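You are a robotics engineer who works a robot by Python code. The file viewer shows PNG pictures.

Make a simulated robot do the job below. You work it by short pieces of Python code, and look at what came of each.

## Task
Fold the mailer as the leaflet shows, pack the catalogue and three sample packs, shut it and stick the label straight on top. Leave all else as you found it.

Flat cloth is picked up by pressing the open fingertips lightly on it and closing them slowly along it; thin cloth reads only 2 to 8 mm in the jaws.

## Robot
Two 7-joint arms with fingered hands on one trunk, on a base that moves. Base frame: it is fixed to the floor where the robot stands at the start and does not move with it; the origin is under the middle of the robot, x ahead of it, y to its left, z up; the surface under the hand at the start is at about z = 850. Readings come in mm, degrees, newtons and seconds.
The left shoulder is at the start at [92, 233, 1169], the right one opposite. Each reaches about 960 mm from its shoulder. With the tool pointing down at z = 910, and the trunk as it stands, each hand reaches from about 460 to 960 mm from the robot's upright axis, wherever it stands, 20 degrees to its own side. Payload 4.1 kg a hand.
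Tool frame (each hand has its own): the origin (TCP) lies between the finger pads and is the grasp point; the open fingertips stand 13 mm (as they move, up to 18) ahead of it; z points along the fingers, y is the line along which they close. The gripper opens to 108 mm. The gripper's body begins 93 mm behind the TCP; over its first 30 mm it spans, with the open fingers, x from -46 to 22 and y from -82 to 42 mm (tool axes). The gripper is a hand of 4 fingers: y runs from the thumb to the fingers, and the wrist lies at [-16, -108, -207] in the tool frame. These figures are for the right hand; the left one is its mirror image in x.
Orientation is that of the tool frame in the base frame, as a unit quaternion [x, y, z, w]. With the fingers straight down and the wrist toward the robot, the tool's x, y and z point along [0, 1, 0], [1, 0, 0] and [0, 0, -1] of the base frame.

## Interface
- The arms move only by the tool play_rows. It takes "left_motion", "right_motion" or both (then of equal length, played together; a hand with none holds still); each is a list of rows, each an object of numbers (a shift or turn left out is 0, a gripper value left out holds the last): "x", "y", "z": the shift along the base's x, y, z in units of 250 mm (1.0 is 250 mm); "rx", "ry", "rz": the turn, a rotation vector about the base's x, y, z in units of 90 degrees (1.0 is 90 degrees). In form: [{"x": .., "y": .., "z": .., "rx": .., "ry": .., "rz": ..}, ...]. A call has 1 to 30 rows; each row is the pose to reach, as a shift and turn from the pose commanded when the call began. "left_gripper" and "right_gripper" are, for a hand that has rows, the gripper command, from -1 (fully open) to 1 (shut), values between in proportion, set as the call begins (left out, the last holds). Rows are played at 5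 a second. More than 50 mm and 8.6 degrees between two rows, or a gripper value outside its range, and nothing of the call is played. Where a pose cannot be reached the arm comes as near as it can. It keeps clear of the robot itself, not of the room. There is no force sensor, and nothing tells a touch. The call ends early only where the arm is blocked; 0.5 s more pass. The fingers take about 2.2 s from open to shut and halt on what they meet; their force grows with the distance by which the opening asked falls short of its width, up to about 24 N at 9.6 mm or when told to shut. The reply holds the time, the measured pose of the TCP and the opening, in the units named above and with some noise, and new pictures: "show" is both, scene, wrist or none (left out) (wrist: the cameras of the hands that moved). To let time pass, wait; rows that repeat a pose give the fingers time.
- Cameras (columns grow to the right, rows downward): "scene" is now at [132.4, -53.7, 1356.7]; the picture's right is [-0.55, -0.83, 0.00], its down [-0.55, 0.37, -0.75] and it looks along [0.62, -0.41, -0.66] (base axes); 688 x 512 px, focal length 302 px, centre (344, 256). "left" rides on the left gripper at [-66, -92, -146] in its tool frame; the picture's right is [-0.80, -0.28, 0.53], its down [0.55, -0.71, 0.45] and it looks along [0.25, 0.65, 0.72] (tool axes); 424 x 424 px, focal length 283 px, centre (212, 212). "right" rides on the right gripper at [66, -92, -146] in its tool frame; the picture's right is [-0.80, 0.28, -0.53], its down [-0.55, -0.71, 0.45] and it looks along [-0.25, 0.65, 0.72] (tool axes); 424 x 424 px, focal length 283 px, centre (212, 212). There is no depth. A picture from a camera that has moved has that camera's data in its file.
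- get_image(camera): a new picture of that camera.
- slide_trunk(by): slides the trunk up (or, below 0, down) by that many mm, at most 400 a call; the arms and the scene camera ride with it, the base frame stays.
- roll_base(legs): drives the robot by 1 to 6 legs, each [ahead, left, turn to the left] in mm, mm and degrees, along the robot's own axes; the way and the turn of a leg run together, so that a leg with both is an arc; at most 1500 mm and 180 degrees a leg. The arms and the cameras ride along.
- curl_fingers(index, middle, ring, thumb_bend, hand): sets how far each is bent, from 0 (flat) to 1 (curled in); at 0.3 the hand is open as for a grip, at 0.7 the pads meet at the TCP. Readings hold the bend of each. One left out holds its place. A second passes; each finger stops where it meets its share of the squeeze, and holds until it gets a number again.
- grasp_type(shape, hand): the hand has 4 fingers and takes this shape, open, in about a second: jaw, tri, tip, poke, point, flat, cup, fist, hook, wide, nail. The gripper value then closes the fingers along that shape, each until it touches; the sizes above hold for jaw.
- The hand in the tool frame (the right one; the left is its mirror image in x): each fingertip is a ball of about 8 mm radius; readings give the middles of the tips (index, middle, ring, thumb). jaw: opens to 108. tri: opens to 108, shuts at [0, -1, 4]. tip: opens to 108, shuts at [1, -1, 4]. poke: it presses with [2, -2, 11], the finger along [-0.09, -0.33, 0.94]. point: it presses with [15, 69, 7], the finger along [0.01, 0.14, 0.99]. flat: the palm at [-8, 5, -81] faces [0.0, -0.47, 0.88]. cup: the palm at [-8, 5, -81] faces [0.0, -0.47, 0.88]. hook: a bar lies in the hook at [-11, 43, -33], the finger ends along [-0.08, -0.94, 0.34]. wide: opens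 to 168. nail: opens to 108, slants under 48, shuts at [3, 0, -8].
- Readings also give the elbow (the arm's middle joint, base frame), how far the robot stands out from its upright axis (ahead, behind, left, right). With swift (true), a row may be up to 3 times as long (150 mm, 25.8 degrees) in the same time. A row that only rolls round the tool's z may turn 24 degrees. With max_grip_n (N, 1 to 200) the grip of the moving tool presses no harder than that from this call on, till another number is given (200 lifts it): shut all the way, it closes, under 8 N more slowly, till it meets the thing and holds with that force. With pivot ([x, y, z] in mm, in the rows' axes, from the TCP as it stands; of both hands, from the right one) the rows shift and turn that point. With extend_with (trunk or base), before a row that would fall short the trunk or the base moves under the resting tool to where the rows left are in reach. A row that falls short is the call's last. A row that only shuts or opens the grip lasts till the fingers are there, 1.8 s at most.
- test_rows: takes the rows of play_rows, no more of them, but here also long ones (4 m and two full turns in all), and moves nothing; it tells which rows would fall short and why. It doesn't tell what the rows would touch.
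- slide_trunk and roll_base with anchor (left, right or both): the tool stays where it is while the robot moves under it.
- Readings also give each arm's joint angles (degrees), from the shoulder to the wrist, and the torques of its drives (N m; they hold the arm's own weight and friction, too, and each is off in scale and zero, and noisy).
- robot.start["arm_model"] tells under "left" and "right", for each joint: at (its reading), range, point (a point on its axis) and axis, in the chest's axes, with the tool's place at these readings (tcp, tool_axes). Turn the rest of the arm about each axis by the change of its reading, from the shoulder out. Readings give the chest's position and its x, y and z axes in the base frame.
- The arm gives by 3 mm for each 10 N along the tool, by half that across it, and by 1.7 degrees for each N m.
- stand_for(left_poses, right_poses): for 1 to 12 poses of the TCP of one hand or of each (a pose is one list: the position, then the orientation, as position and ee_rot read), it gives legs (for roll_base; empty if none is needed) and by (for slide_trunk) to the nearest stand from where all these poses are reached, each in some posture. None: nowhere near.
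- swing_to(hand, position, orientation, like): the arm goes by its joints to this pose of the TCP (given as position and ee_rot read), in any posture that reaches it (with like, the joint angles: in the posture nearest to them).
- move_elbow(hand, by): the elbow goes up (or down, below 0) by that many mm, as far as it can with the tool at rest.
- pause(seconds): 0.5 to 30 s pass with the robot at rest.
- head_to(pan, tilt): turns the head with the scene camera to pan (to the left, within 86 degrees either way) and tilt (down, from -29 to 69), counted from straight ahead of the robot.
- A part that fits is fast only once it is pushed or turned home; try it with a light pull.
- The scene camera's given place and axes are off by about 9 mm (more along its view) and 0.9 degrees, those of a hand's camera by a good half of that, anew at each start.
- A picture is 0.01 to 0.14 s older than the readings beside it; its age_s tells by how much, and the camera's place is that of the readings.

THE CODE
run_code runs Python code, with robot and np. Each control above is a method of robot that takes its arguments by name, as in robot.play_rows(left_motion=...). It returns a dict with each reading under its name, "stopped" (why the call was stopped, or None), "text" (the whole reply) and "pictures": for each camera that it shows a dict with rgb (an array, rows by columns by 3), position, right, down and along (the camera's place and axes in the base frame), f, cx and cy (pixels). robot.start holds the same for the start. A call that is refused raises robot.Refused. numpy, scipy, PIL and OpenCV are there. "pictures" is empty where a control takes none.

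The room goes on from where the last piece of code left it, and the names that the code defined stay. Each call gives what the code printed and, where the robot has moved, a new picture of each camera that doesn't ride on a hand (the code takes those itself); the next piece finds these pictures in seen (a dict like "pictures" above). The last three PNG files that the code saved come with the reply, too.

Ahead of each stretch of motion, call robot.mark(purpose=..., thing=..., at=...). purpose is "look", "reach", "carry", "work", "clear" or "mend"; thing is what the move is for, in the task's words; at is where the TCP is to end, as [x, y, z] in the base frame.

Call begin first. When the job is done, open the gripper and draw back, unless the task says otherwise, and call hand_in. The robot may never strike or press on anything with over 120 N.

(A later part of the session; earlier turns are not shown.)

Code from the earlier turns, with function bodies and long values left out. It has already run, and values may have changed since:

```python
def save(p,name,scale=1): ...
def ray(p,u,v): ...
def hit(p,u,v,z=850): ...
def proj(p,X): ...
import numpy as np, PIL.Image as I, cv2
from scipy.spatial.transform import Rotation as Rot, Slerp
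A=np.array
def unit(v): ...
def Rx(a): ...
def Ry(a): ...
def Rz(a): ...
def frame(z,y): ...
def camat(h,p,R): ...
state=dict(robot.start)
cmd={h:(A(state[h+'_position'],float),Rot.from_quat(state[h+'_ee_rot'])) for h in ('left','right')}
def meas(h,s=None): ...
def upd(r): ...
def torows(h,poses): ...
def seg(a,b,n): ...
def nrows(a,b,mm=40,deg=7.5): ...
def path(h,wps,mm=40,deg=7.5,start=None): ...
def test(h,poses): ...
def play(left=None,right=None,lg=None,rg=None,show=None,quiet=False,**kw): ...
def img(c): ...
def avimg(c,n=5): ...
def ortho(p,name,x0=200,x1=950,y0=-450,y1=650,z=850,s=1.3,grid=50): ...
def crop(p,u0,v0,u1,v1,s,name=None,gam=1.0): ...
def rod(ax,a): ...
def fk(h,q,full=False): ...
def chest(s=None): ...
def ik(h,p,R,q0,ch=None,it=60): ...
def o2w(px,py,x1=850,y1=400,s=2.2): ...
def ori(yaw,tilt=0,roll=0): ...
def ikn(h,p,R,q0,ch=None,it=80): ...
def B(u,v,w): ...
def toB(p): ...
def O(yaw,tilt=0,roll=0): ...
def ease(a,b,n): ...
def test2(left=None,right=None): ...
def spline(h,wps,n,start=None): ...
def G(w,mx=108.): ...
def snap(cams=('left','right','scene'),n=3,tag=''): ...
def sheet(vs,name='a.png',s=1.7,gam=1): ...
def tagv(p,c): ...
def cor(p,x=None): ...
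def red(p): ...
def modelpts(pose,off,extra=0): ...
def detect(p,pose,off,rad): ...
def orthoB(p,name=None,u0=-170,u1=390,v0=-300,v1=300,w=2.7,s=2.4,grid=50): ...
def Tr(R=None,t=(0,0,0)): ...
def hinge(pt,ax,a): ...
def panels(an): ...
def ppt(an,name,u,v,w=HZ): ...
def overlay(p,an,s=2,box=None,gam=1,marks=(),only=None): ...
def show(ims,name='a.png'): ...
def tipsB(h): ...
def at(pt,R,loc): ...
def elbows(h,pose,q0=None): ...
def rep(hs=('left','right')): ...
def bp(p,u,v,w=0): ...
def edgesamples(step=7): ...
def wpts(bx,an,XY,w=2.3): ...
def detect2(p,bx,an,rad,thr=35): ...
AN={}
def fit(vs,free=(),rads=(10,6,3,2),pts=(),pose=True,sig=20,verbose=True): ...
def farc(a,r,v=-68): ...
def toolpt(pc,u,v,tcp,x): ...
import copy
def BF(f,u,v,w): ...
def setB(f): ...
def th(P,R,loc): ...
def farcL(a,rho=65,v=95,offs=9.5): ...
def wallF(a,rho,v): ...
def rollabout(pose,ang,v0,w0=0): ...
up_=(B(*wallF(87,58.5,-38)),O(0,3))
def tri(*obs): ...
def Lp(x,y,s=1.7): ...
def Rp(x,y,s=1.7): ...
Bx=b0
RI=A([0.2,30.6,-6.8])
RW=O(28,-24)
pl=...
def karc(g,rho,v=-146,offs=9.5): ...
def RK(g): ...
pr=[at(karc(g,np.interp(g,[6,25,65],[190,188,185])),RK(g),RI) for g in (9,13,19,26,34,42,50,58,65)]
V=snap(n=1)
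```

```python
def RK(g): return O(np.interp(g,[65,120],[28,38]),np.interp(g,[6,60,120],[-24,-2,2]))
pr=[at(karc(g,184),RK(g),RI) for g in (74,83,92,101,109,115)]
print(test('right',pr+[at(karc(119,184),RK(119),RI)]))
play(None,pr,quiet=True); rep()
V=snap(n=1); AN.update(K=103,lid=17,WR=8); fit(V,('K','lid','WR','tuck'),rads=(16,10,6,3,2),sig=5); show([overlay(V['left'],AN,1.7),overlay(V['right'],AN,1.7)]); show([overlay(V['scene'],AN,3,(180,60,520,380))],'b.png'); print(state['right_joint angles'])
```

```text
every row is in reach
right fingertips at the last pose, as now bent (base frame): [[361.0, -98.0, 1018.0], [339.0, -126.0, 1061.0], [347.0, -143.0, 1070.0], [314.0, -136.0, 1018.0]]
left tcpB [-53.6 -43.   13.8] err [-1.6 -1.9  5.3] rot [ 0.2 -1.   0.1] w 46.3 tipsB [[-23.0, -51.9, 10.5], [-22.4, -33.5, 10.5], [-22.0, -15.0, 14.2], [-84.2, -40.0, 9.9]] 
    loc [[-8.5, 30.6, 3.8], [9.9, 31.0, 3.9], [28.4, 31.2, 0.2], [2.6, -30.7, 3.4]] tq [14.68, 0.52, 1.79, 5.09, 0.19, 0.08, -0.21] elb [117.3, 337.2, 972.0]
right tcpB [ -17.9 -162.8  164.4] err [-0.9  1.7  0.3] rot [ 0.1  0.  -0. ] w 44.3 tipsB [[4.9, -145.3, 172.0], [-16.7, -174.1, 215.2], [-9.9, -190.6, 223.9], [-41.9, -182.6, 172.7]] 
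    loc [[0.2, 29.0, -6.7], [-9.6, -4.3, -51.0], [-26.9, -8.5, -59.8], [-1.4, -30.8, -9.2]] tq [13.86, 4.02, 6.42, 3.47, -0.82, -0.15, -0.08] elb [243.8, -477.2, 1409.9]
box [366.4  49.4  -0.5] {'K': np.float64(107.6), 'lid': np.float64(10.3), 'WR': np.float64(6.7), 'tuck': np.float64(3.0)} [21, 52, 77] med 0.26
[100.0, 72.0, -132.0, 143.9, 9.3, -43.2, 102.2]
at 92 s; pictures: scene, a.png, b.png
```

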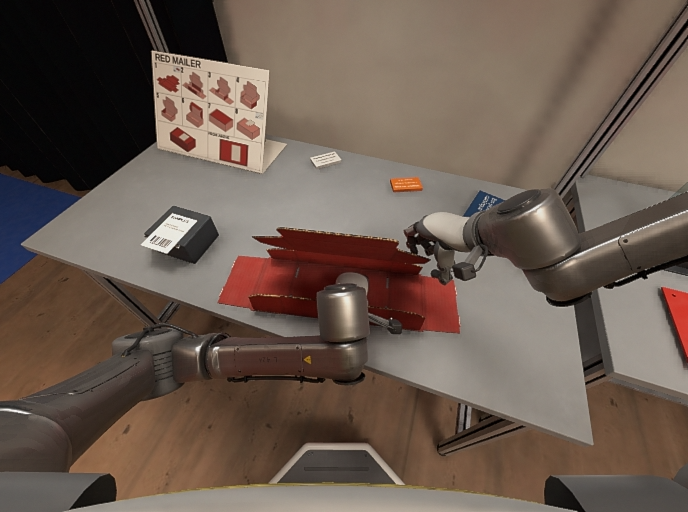

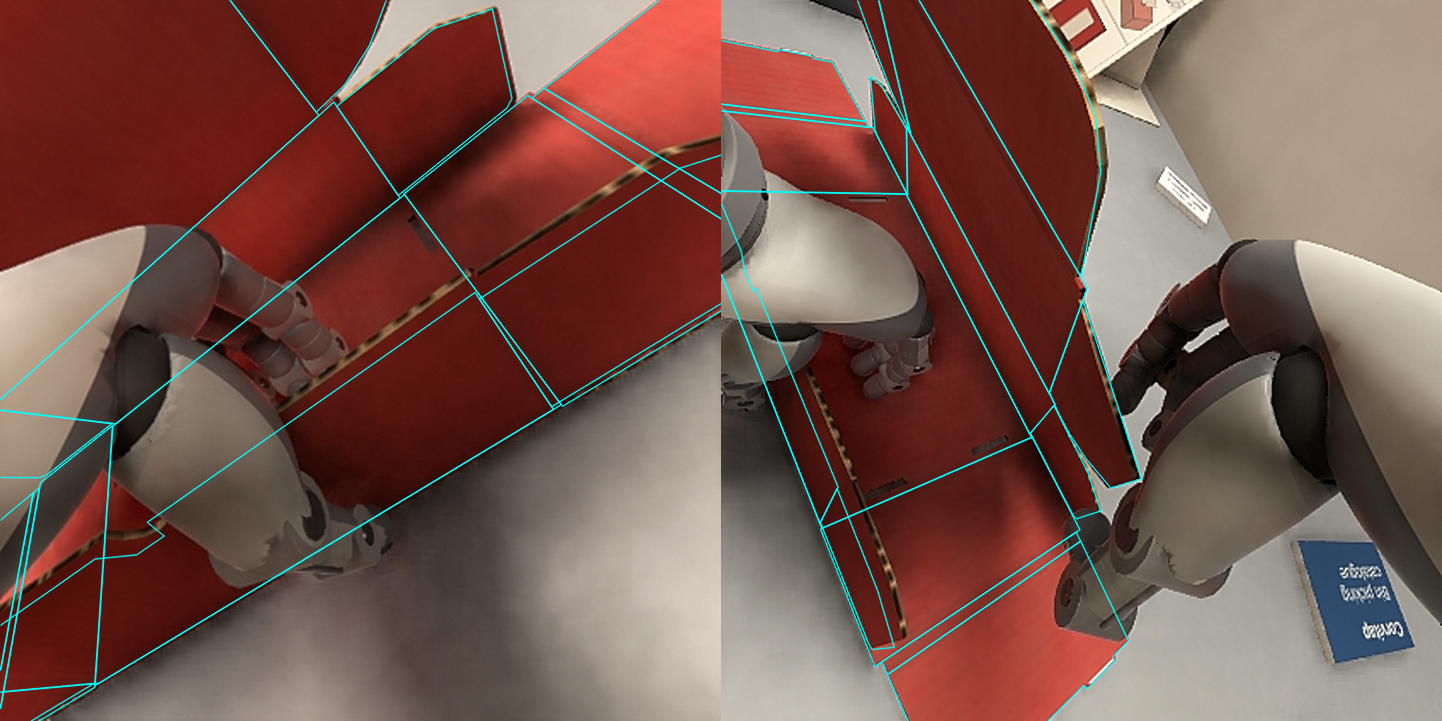

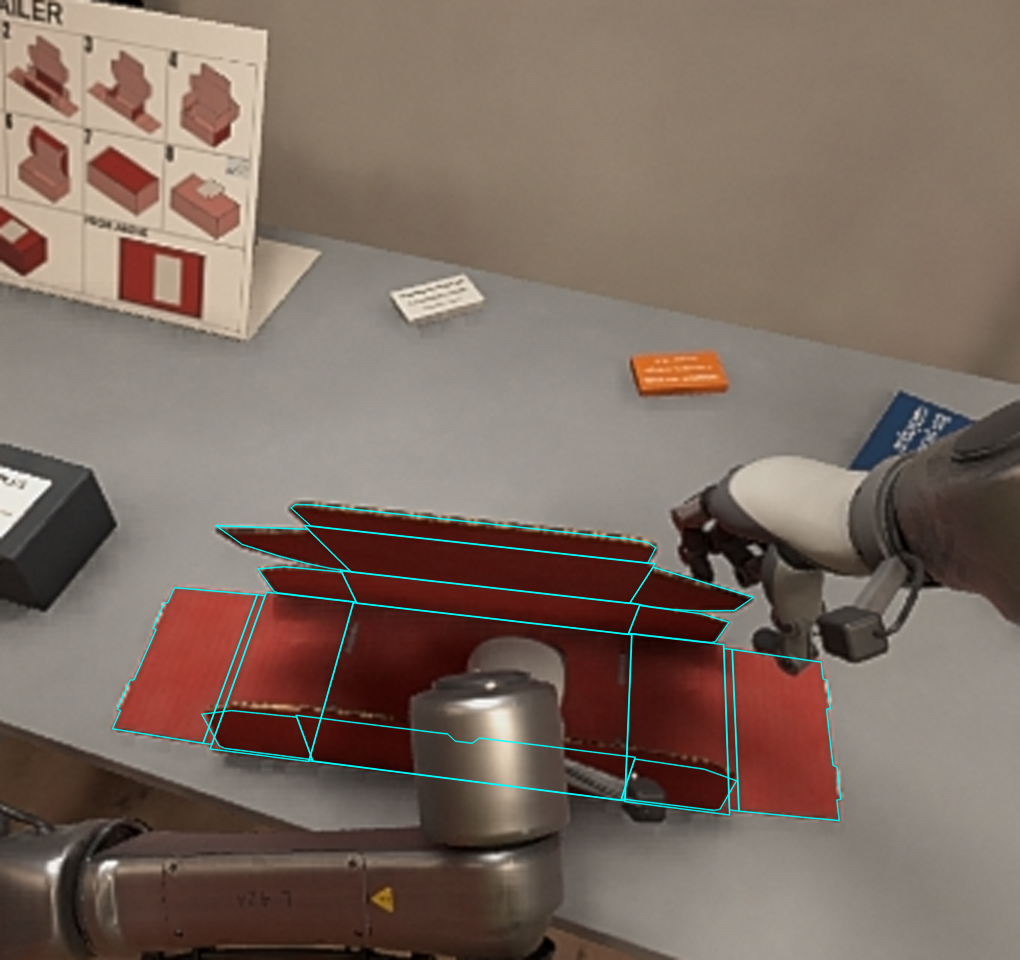

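```python
pr=[at(karc(g,184),O(y_,t_),RI) for g,y_,t_ in ((118,38,-4),(122,39,-10),(126,40,-15),(130,40,-20))]
LF=A([0,30.8,3.8]); pl=[(cmd['left'][0]+cmd['left'][1].apply(LF)-O(0,3).apply(LF),O(0,3))]
test2(pl*4,pr)
play(pl,pr,quiet=True); rep()
V=snap(n=1); AN.update(K=123,lid=10,WR=7,F=91); fit(V,('K','lid','WR','F'),rads=(10,6,3,2),sig=5); show([overlay(V['left'],AN,1.7),overlay(V['right'],AN,1.7)]); print(state['right_joint angles'])
```

```text
every row is in reach
left fingertips at the last pose, as now bent (base frame): [[345.0, -2.0, 856.0], [345.0, 17.0, 856.0], [345.0, 35.0, 860.0], [283.0, 11.0, 853.0]]
right fingertips at the last pose, as now bent (base frame): [[329.0, -97.0, 1000.0], [323.0, -115.0, 1053.0], [334.0, -129.0, 1063.0], [287.0, -134.0, 1023.0]]
left tcpB [-52.  -43.8  12.9] err [-1.1 -1.8  6. ] rot [ 0.3  0.  -0.1] w 45.5 tipsB [[-21.3, -52.4, 10.7], [-20.7, -34.9, 9.6], [-20.8, -15.5, 14.5], [-82.5, -41.1, 7.9]] 
    loc [[-8.5, 30.6, 3.8], [9.0, 31.1, 5.0], [28.4, 31.2, 0.2], [2.6, -30.7, 3.4]] tq [15.21, 0.25, 2.01, 4.92, 0.05, 0.0, -0.33] elb [115.6, 336.1, 970.2]
right tcpB [ -59.2 -166.8  153.3] err [-0.9 -0.7  1.2] rot [-0.  -0.1 -0.1] w 45.2 tipsB [[-35.4, -146.9, 150.3], [-42.9, -165.5, 202.7], [-32.6, -179.4, 212.5], [-78.2, -184.4, 172.5]] 
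    loc [[0.0, 30.2, -7.8], [-9.6, -4.3, -51.0], [-26.9, -8.5, -59.8], [-1.4, -30.8, -9.2]] tq [16.16, 2.94, 5.83, 1.76, -0.74, -0.08, -0.05] elb [271.9, -392.0, 1475.1]
box [367.7  48.1  -0.5] {'K': np.float64(122.6), 'lid': np.float64(7.5), 'WR': np.float64(9.7), 'F': np.float64(65.3)} [24, 108, 270] med 0.38
[115.3, 59.5, -138.8, 144.0, 44.4, -36.7, 89.2]
at 93 s; pictures: scene, a.png
```

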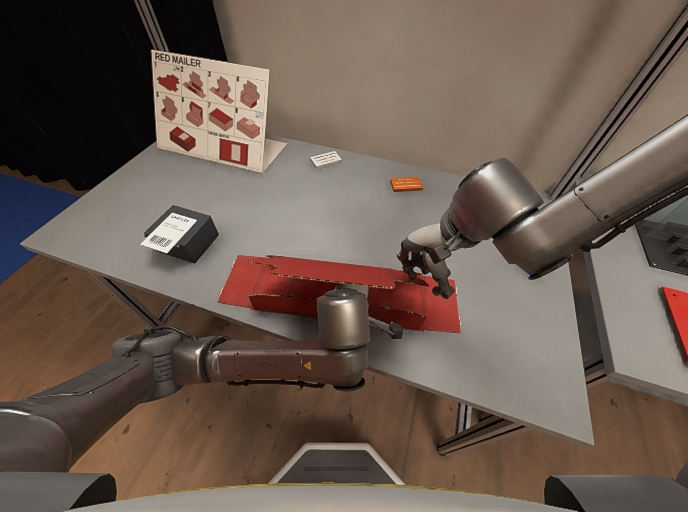

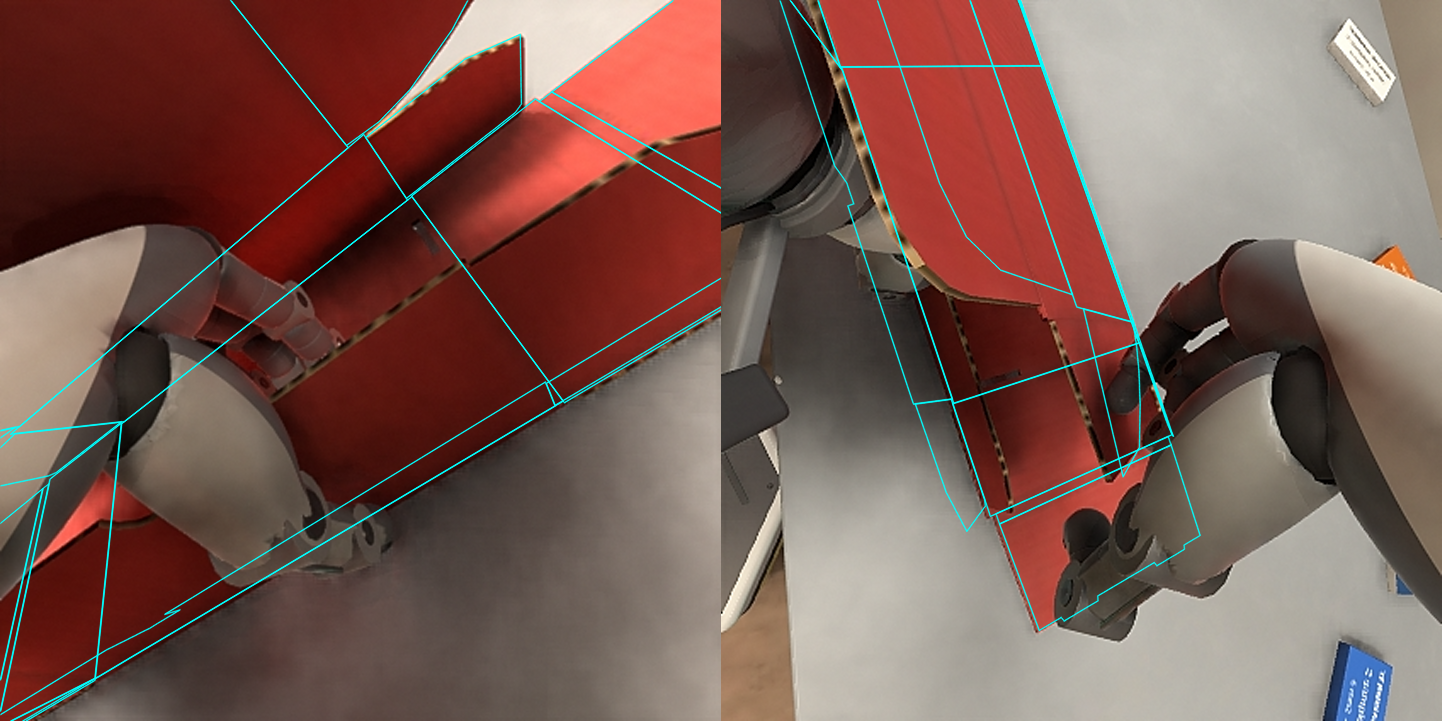

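```python
AN.update(F=88)
RIo=A([0.1,60,3.6]); RE=O(70,10)
robot.mark(purpose="reach",thing="mailer's back right ear",at=at((105,-174,42),RE,RIo)[0].round().tolist())
pr=[at(karc(g,184),O(y_,t_),RI) for g,y_,t_ in ((124,40,-15),(115,40,-9),(105,41,-3),(95,44,0))]
pr+=spline('right',[at((105,-190,178),O(52,3),RI),at((118,-185,110),O(63,8),RIo),at((108,-174,42),RE,RIo)],10,start=pr[-1])
pl=[cmd['left']]*3+spline('left',[(B(-58,-40,35),O(0,2)),(B(-72,-10,58),O(0,2)),(B(-78,40,59),O(0,2))],11)
test2(pl,pr)
play(pl[:5],pr[:5],quiet=True); play(pl[5:],pr[5:],lg=G(24),rg=-1,quiet=True); rep()
V=snap(n=1); AN.update(K=86,lid=2,WR=2,tuck=0); fit(V,('K','lid'),rads=(10,6,3,2),sig=5); show([overlay(V['left'],AN,1.7),overlay(V['right'],AN,1.7)]); print(state['right_joint angles'])
```

```text
every row is in reach
left fingertips at the last pose, as now bent (base frame): [[320.0, 79.0, 907.0], [319.0, 97.0, 907.0], [320.0, 116.0, 911.0], [258.0, 92.0, 906.0]]
right fingertips at the last pose, as now bent (base frame): [[463.0, -157.0, 900.0], [457.0, -198.0, 936.0], [472.0, -210.0, 944.0], [443.0, -213.0, 890.0]]
left tcpB [-79.2  38.8  59.7] err [-1.2 -1.2  0.7] rot [ 0.3 -0.  -0.1] w 22.1 tipsB [[-60.1, 30.8, 56.1], [-60.0, 48.0, 56.9], [-59.4, 66.6, 61.3], [-99.1, 40.0, 55.0]] 
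    loc [[-8.0, 19.0, 4.2], [9.2, 19.1, 3.5], [27.8, 19.8, -0.8], [1.1, -20.1, 4.0]] tq [19.35, 1.59, 4.33, 8.22, -1.47, 0.33, -0.26] elb [89.7, 407.1, 985.7]
right tcpB [  87.7 -231.5   36.4] err [ 0.  -1.4  1.3] rot [ 0.1  0.2 -0.2] w 101.9 tipsB [[107.5, -176.0, 43.1], [92.3, -247.2, 85.8], [106.6, -258.5, 93.7], [73.7, -290.4, 23.7]] 
    loc [[0.6, 59.2, 3.6], [-9.6, -4.3, -51.0], [-26.9, -8.5, -59.8], [-7.3, -61.4, 2.1]] tq [16.67, 10.66, 8.37, 2.31, -0.21, 0.35, -0.1] elb [227.2, -515.3, 1283.8]
box [371.9  47.2  -2.1] {'K': np.float64(76.8), 'lid': np.float64(3.1)} [9, 87, 193] med 0.26
[69.1, 72.4, -112.0, 106.3, 16.7, 7.7, 52.8]
at 99 s; pictures: scene, a.png
```

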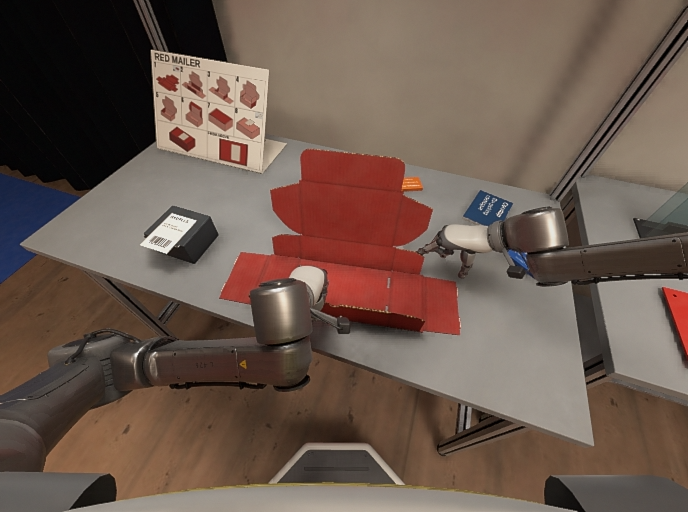

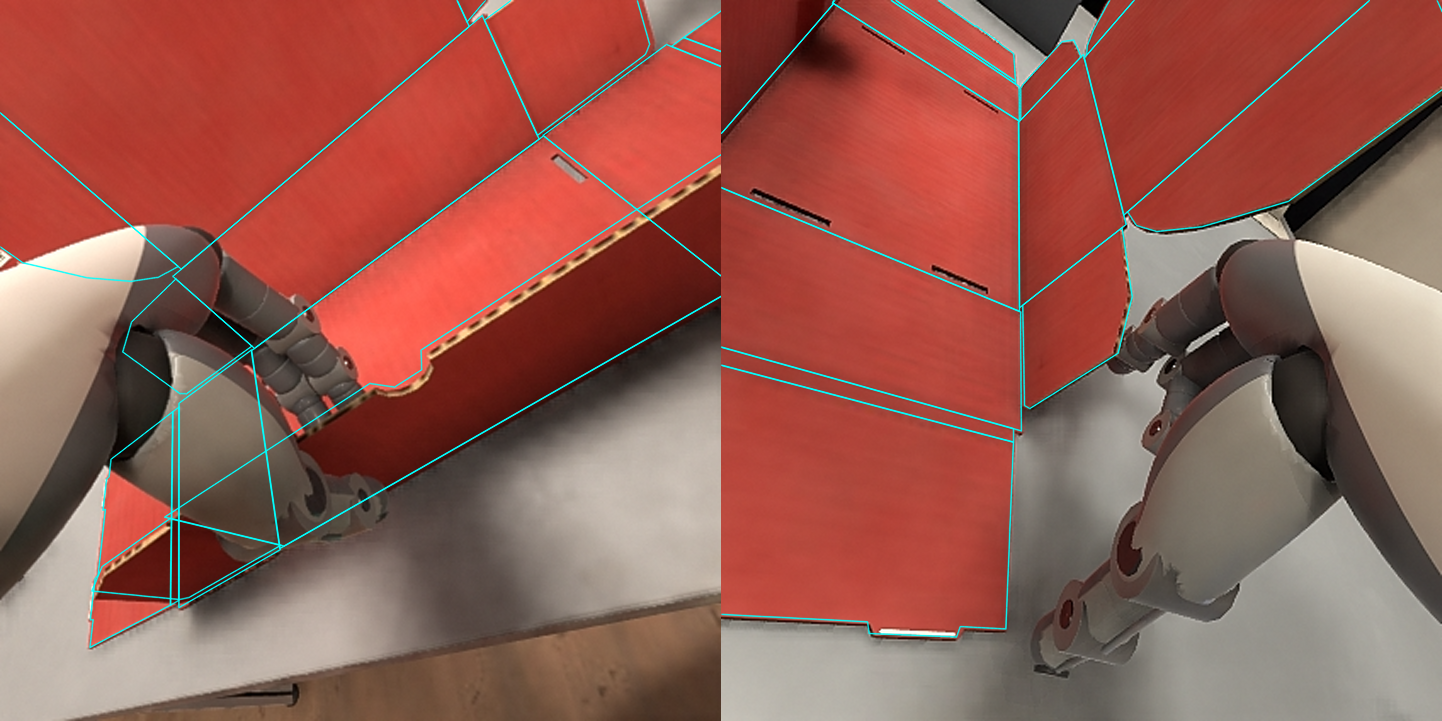

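```python
AN.update(F=86)
def earpt(n,e,r=55,h=40,**kw):
    an={**AN,**kw,n:e}; s=1 if n[2]=='L' else -1; uu_=(76.3+h)*(1 if n[1]=='K' else -1)
    return ppt(an,n,uu_,s*(117.5+r),-8.0)
robot.mark(purpose="work",thing="mailer's back right ear",at=at(earpt('eKR',135),RE,RIo)[0].round().tolist())
play([(B(-76,40,58),O(0,2))],None,lg=1,quiet=True)
pr=[at(earpt('eKR',e,K=82,h=36),RE,RIo) for e in (0,18,36,54,72,90,106,120,132,138)]
print(A([earpt('eKR',e,K=82,h=36) for e in (0,45,90,138)]).round())
play([(B(-76,40,56),O(0,2))],pr,quiet=True); rep()
V=snap(n=1); AN.update(eKR=130,K=80); fit(V,('K',),rads=(6,3,2),sig=3); show([overlay(V['left'],AN,1.7),overlay(V['right'],AN,1.7)])
```

```text
[[  91. -172.   36.]
 [  50. -163.   42.]
 [  27. -127.   45.]
 [  38.  -83.   43.]]
left tcpB [-76.9  40.1  57.1] err [-0.9  0.1  1.1] rot [-0.2  0.1 -0. ] w 0.2 tipsB [[-70.0, 32.3, 53.8], [-71.3, 50.3, 54.5], [-71.1, 67.3, 57.0], [-82.4, 38.9, 53.4]] 
    loc [[-7.8, 6.8, 3.6], [10.2, 5.5, 2.7], [27.2, 5.7, 0.2], [-1.2, -5.7, 3.5]] tq [18.54, 1.08, 3.97, 8.53, -1.29, 0.31, -0.31] elb [89.6, 412.7, 989.5]
right tcpB [  18.5 -140.1   37.6] err [-0.4 -0.3  1. ] rot [0.2 0.1 0.1] w 98.1 tipsB [[38.1, -81.3, 46.7], [23.6, -155.7, 87.0], [38.3, -166.6, 94.9], [6.5, -199.4, 24.7]] 
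    loc [[0.0, 62.6, 1.9], [-9.6, -4.3, -51.0], [-26.9, -8.5, -59.8], [-7.3, -61.4, 2.1]] tq [16.04, 11.06, 8.67, 4.08, -0.73, 0.34, -0.08] elb [233.8, -507.9, 1241.7]
box [378.2  54.7   3. ] {'K': np.float64(75.3)} [35, 51, 165] med 0.31
at 103 s; pictures: scene, a.png
```

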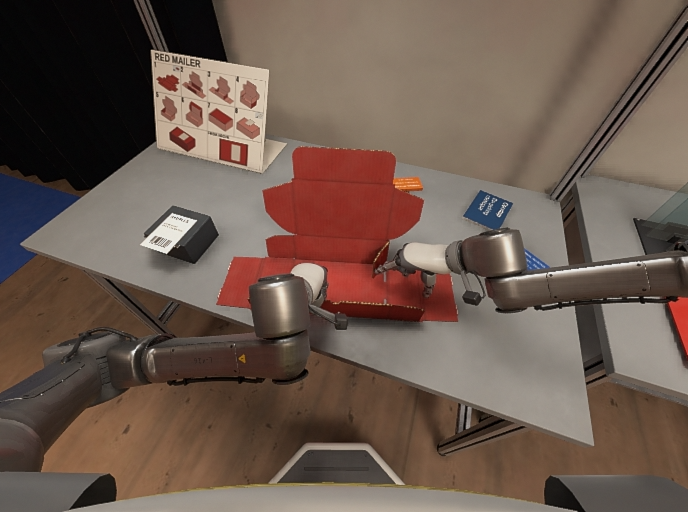

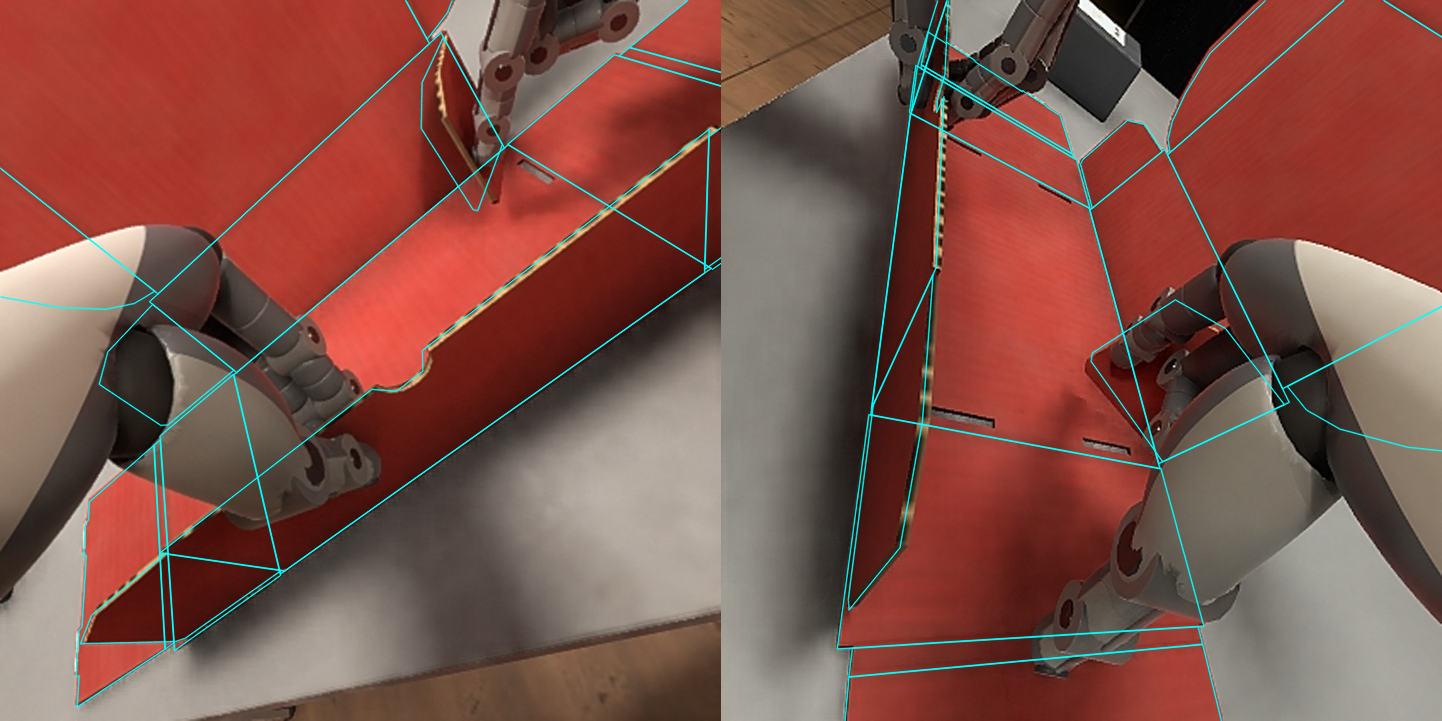

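```python
RE=O(68,10)
lhold=(cmd['left'][0]+[0,0,-2.5],cmd['left'][1])
pr=[at(earpt('eKR',e,K=76,h=36),RE,RIo) for e in (124,134,144)]
play([lhold],pr,quiet=True)
Va=snap(('left',),n=1); 
pr=[at(earpt('eKR',e,K=76,h=36),RE,RIo) for e in (125,105,85,70)]
play(None,pr,quiet=True); rep()
V=snap(n=1); AN.update(eKR=92,K=77); fit(V,('K',),rads=(6,3,2),sig=3); show([overlay(Va['left'],None,1.7),overlay(V['left'],AN,1.7)]); show([overlay(V['right'],AN,1.7),overlay(V['scene'],AN,3,(200,120,480,360))],'b.png')
```

```text
left tcpB [-79.9  39.6  56.7] err [-1.   0.2  3.2] rot [-0.1 -0.1  0.1] w 0.2 tipsB [[-73.2, 31.0, 52.8], [-72.8, 49.8, 53.7], [-72.7, 68.3, 58.1], [-87.4, 39.3, 53.7]] 
    loc [[-8.0, 7.3, 4.2], [10.8, 6.1, 3.2], [29.2, 4.8, -1.3], [-0.9, -7.5, 2.7]] tq [16.85, 2.11, 2.93, 7.14, -0.68, -0.16, -0.32] elb [91.0, 415.7, 992.3]
right tcpB [  15.1 -199.5   42. ] err [-0.8  1.3  0.5] rot [0.1 0.1 0.1] w 99.0 tipsB [[38.1, -143.1, 49.8], [19.2, -215.4, 91.4], [33.1, -227.1, 99.3], [-0.5, -257.4, 30.8]] 
    loc [[-0.3, 61.4, 3.0], [-9.6, -4.3, -51.0], [-26.9, -8.5, -59.8], [-7.2, -60.5, 0.6]] tq [16.21, 10.32, 8.34, 3.73, -0.28, 0.35, -0.06] elb [224.0, -521.6, 1274.0]
box [378.1  54.8   2.9] {'K': np.float64(69.4)} [30, 75, 177] med 0.26
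at 109 s; pictures: scene, a.png, b.png
```

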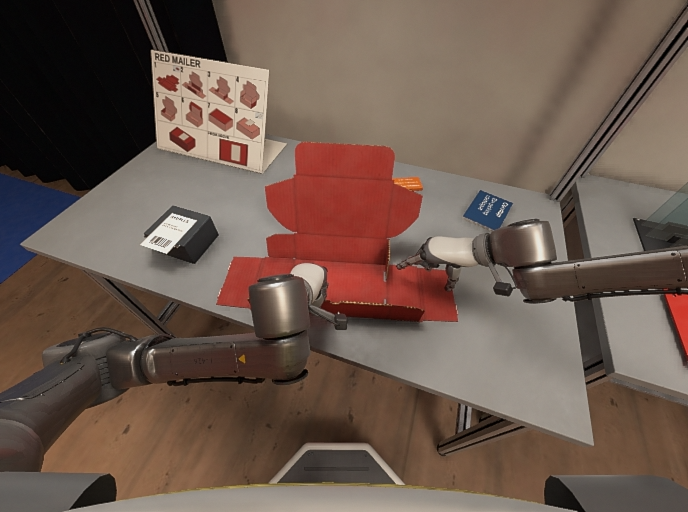

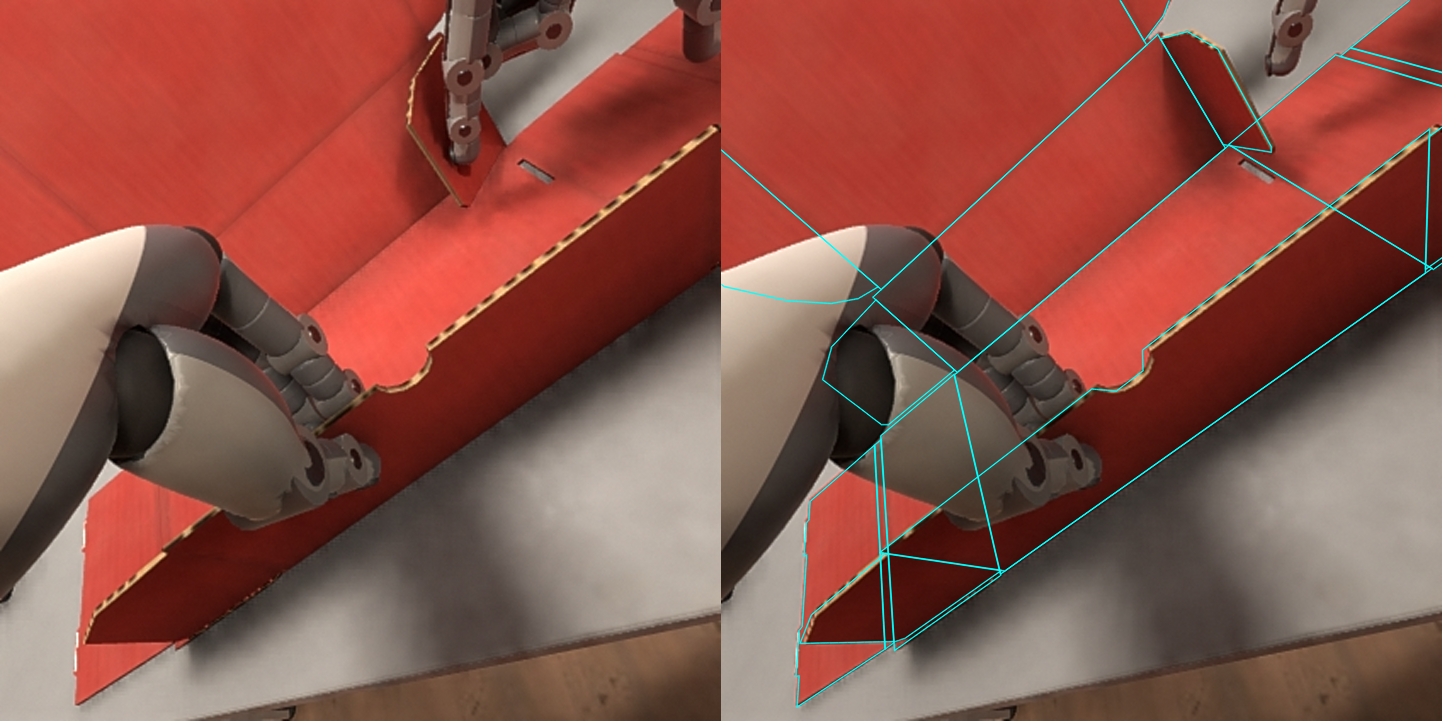

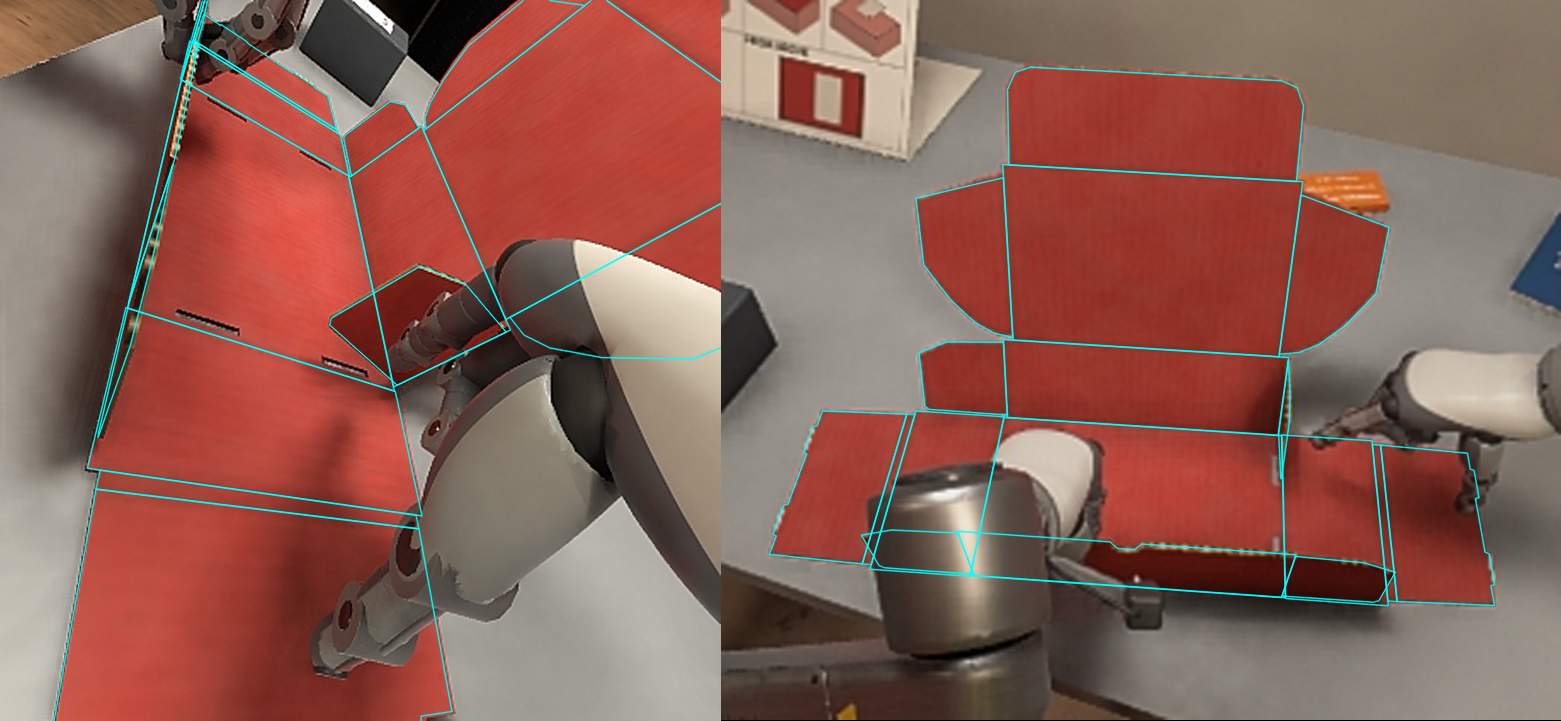

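```python
for i in range(2):
    r=robot.pause(seconds=4); upd(r); V=snap(n=1); fit(V,('K','lid'),rads=(6,3,2),sig=3); print(r['t'])
```

```text
box [379.2  54.8   2.9] {'K': np.float64(71.0), 'lid': np.float64(0.9)} [29, 78, 178] med 0.36
114.8
box [379.2  54.8   2.9] {'K': np.float64(71.1), 'lid': np.float64(0.6)} [28, 72, 176] med 0.33
120.0
at 121 s; pictures: scene
```

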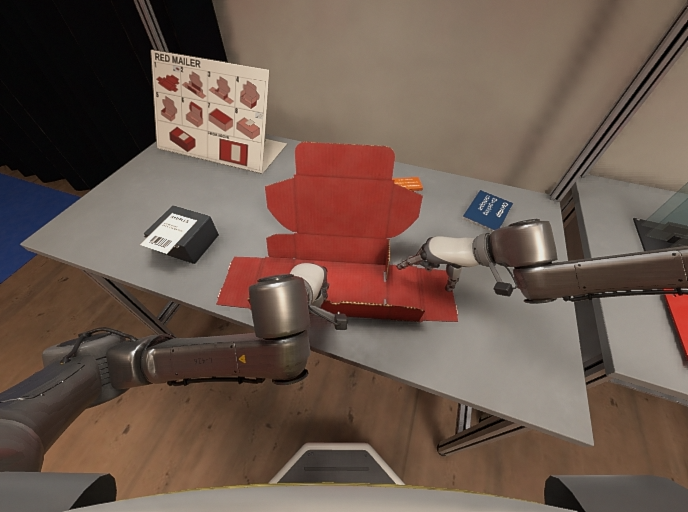

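```python
AN.update(eKR=89)
robot.mark(purpose="work",thing="mailer's front right ear",at=at(earpt('eFR',138),RE,RIo)[0].round().tolist())
pr=spline('right',[at((-30,-192,62),RE,RIo),at((-82,-210,56),RE,RIo),at((-100,-185,42),RE,RIo)],8)
pr+=[at(earpt('eFR',e,h=36),RE,RIo) for e in (0,18,36,54,72,90,106,120,132,142,125,105,85,70)]
print(test('right',pr))
play(None,pr,quiet=True); rep()
V=snap(n=1); AN.update(eFR=92); fit(V,('K',),rads=(6,3,2),sig=3); show([overlay(V['left'],AN,1.7),overlay(V['right'],AN,1.7)])
```

```text
every row is in reach
right fingertips at the last pose, as now bent (base frame): [[356.0, -91.0, 893.0], [341.0, -164.0, 935.0], [356.0, -175.0, 943.0], [324.0, -207.0, 874.0]]
left tcpB [-79.4  39.2  55. ] err [ 0.5 -0.1  1.5] rot [ 0.1  0.1 -0. ] w 0.0 tipsB [[-75.0, 27.9, 52.9], [-73.3, 47.7, 52.4], [-71.6, 65.2, 55.8], [-87.5, 38.5, 51.7]] 
    loc [[-10.9, 5.3, 2.3], [9.0, 5.3, 2.8], [26.6, 5.5, -0.6], [-1.4, -8.1, 3.0]] tq [17.45, 0.99, 3.25, 7.99, -0.93, 0.25, -0.27] elb [91.6, 411.9, 987.7]
right tcpB [ -54.  -200.6   35.2] err [-1.2  0.3  1.1] rot [0.1 0.  0.1] w 98.6 tipsB [[-31.0, -144.1, 43.0], [-50.0, -216.4, 84.6], [-36.0, -228.1, 92.6], [-69.9, -258.4, 22.9]] 
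    loc [[-0.3, 61.4, 3.0], [-9.6, -4.3, -51.0], [-26.9, -8.5, -59.8], [-6.8, -60.8, 1.7]] tq [12.84, 12.03, 7.33, 4.92, -0.49, 0.4, 0.01] elb [178.9, -549.6, 1246.6]
box [375.4  46.9  -1.8] {'K': np.float64(70.9)} [10, 72, 171] med 0.41
at 126 s; pictures: scene, a.png
```

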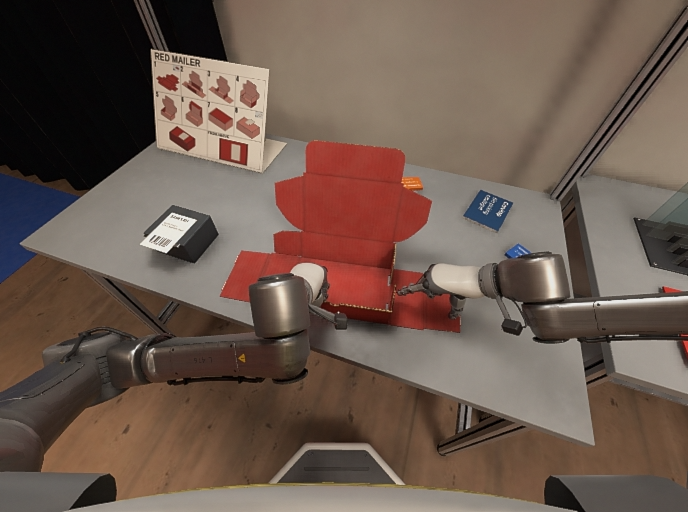

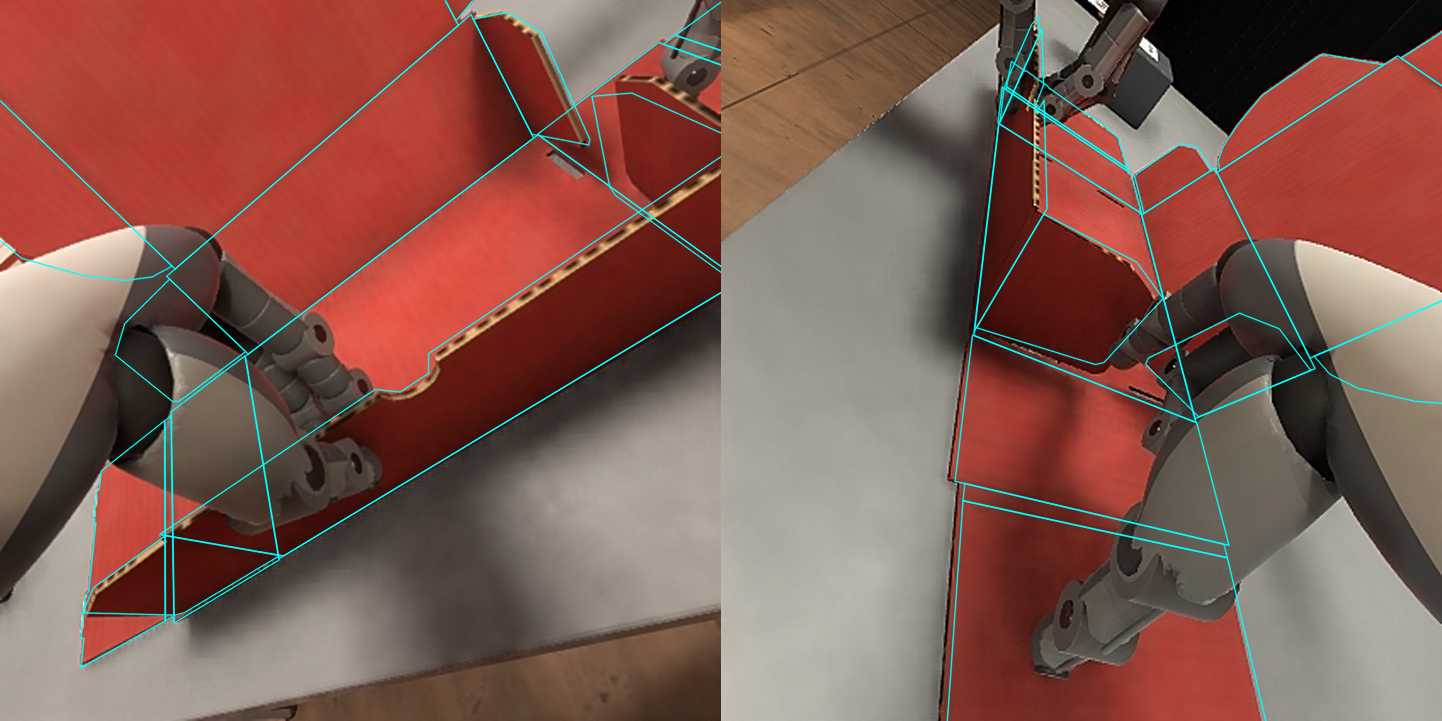

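```python
AN.update(eFR=84,F=85)
THR=A([-1.4,-30.8,-9.2]); RS=O(90,26)
def rotabout(pose,rv,pt):
    Rr=Rot.from_rotvec(Rz(Bx['yaw']).apply(np.radians(rv))); c=B(*pt); return (c+Rr.apply(pose[0]-c),Rr*pose[1])
lrest=(cmd['left'][0]+[0,0,2.0],cmd['left'][1]); lhold=cmd['left']
robot.mark(purpose="reach",thing="mailer's right side flap",at=at((-5,-266,11),RS,THR)[0].round().tolist())
pr=spline('right',[(B(-35,-245,48),O(78,16)),at((-5,-305,24),RS,THR)],8)+[at((-5,-298,12),RS,THR)]
def lift(f): return rotabout(lrest,A([-2.6,5,0])*f,(76,130,0))
pl=[lhold]*5+[lift(f) for f in (0.2,0.5,0.8,1)]
test2(pl,pr)
play(pl,pr,rg=G(44),quiet=True); rep()
V=snap(n=1); b0=copy.deepcopy(Bx); AN.update(rx=-2,ry=4,dz=11); fit(V,('rx','ry','dz','K'),rads=(16,10,6,3,2),sig=4)
def wB(name,u,v,w=0):
    R=Rz(Bx['yaw'])*Rot.from_rotvec(np.radians([AN.get('rx',0),AN.get('ry',0),0])); return toB(R.apply(ppt(AN,name,u,v,w))+Bx['o']+[0,0,AN.get('dz',0)])
print(wB('IR',-5,-278.5),wB('IR',-5,-210)); show([overlay(V['left'],None,1.7),overlay(V['right'],None,1.7,marks=[B(*wB('IR',u,-278.5)) for u in (-70,-5)])])
```

```text
every row is in reach
left fingertips at the last pose, as now bent (base frame): [[306.0, 82.0, 921.0], [308.0, 102.0, 920.0], [309.0, 119.0, 923.0], [294.0, 92.0, 921.0]]
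right fingertips at the last pose, as now bent (base frame): [[362.0, -162.0, 893.0], [369.0, -245.0, 913.0], [386.0, -253.0, 919.0], [366.0, -273.0, 840.0]]
left tcpB [-76.1  43.4  72.9] err [-2.3 -0.   0.1] rot [0.1 0.1 0.2] w 0.0 tipsB [[-70.8, 34.1, 68.8], [-70.9, 52.3, 69.4], [-72.4, 70.6, 72.5], [-82.9, 42.3, 69.5]] 
    loc [[-9.1, 5.5, 4.2], [9.0, 5.3, 2.8], [27.2, 3.6, -1.0], [-1.0, -6.6, 3.8]] tq [21.75, 0.97, 4.48, 8.35, -1.57, 0.35, -0.23] elb [103.4, 414.2, 996.7]
right tcpB [  -6.7 -265.    18.4] err [-0.3  1.3  1.2] rot [0.2 0.3 0.1] w 45.4 tipsB [[-6.6, -241.8, 38.8], [3.2, -291.4, 62.2], [20.1, -298.9, 67.2], [-5.1, -296.8, 12.5]] 
    loc [[0.0, 29.8, -8.1], [-9.6, -4.3, -51.0], [-26.5, -8.8, -58.9], [-1.5, -31.1, -8.8]] tq [13.2, 15.31, 7.45, 3.18, 0.14, 0.64, -0.02] elb [174.2, -554.2, 1245.5]
box [380.1  58.9   5.1] {'rx': np.float64(-0.2), 'ry': np.float64(5.4), 'dz': np.float64(9.2), 'K': np.float64(70.0)} [33, 76, 178] med 0.29
[  -4.94008512 -278.49821882   10.4769595 ] [  -4.9492731  -209.99849197   10.2837335 ]
at 128 s; pictures: scene, a.png
```

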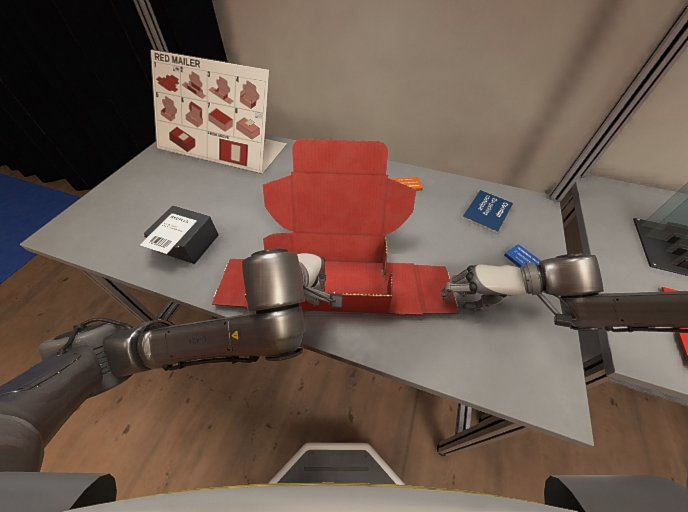

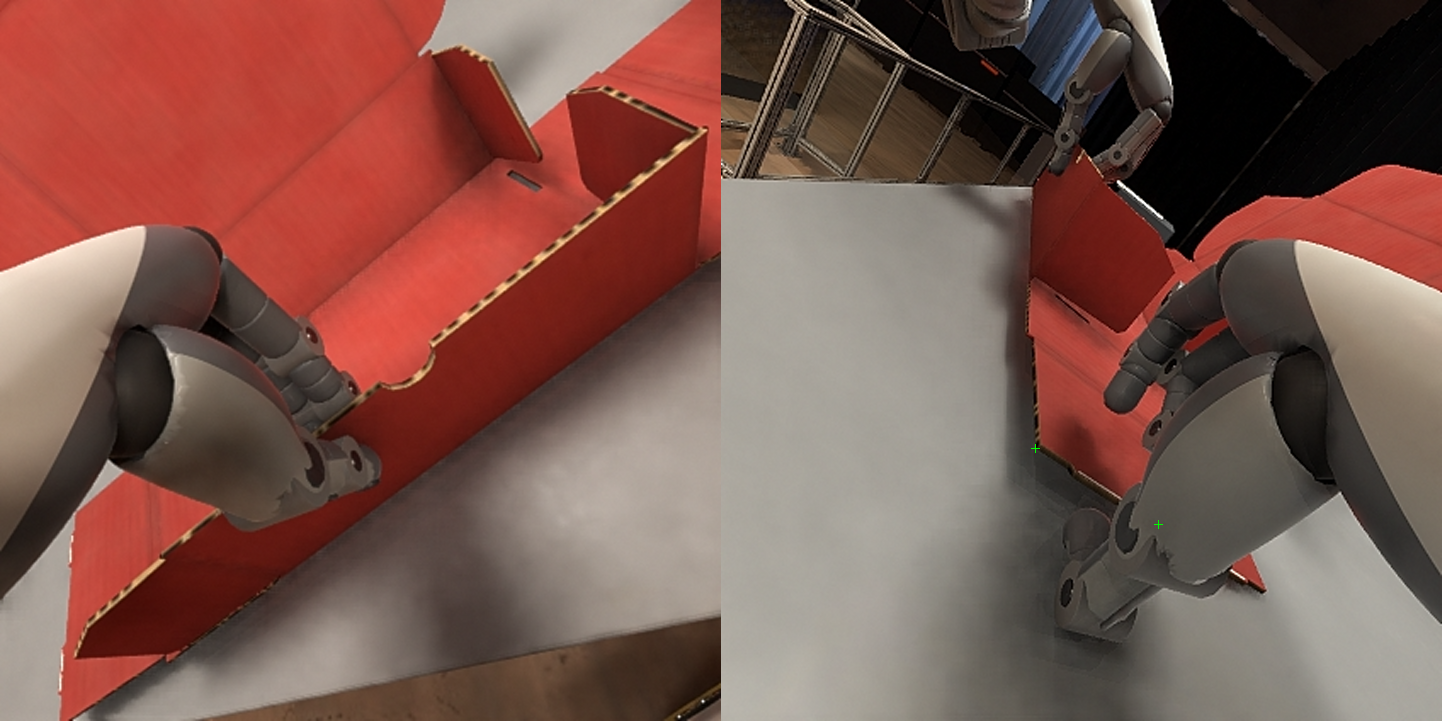

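```python
l1=cmd['left']; l2=rotabout(l1,[-1.5,4,0],(76,130,0))
pl=[rotabout(l1,[-.75,2,0],(76,130,0)),l2]
pr=[at((-10,-299,11),RS,THR),at((-10,-295,9.5),RS,THR),at((-10,-285,9),RS,THR),at((-10,-275,9),RS,THR),at((-10,-267,9),RS,THR)]
play(pl,pr,quiet=True); rep()
V=snap(n=1); AN.update(rx=-1,ry=9,dz=15); fit(V,('rx','ry','dz','K'),rads=(10,6,3,2),sig=4)
print(wB('IR',-10,-278.5)); show([overlay(V['left'],None,1.7),overlay(V['right'],None,1.7,marks=[B(*wB('IR',u,-278.5)) for u in (-70,-5)])])
```

```text
left tcpB [-69.9  42.6  85.1] err [-1.7  0.1 -0.3] rot [ 0.1 -0.   0.4] w 0.0 tipsB [[-64.8, 35.3, 80.4], [-64.0, 50.7, 81.0], [-63.5, 68.8, 83.4], [-78.6, 41.9, 82.9]] 
    loc [[-6.3, 6.4, 4.5], [9.0, 5.3, 2.8], [26.8, 3.3, -0.8], [-1.5, -8.3, 3.3]] tq [21.88, 1.49, 4.47, 7.94, -1.42, 0.39, -0.32] elb [108.1, 416.9, 1003.6]
right tcpB [  -7.6 -234.3   15.8] err [-0.   1.1  1.6] rot [0.2 0.3 0.1] w 45.8 tipsB [[-4.8, -211.2, 36.2], [-1.0, -261.5, 59.7], [14.9, -271.0, 64.7], [-9.9, -266.0, 10.0]] 
    loc [[0.0, 29.8, -8.1], [-9.6, -4.3, -51.0], [-26.5, -8.8, -58.9], [-1.5, -31.1, -8.8]] tq [14.7, 14.36, 7.97, 3.33, 0.26, 0.77, 0.03] elb [203.4, -530.2, 1226.9]
box [378.9  60.2   5.2] {'rx': np.float64(-0.1), 'ry': np.float64(10.4), 'dz': np.float64(15.6), 'K': np.float64(69.4)} [83, 160, 153] med 0.28
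[  -9.80127083 -278.49849134   17.79458897]
at 130 s; pictures: scene, a.png
```

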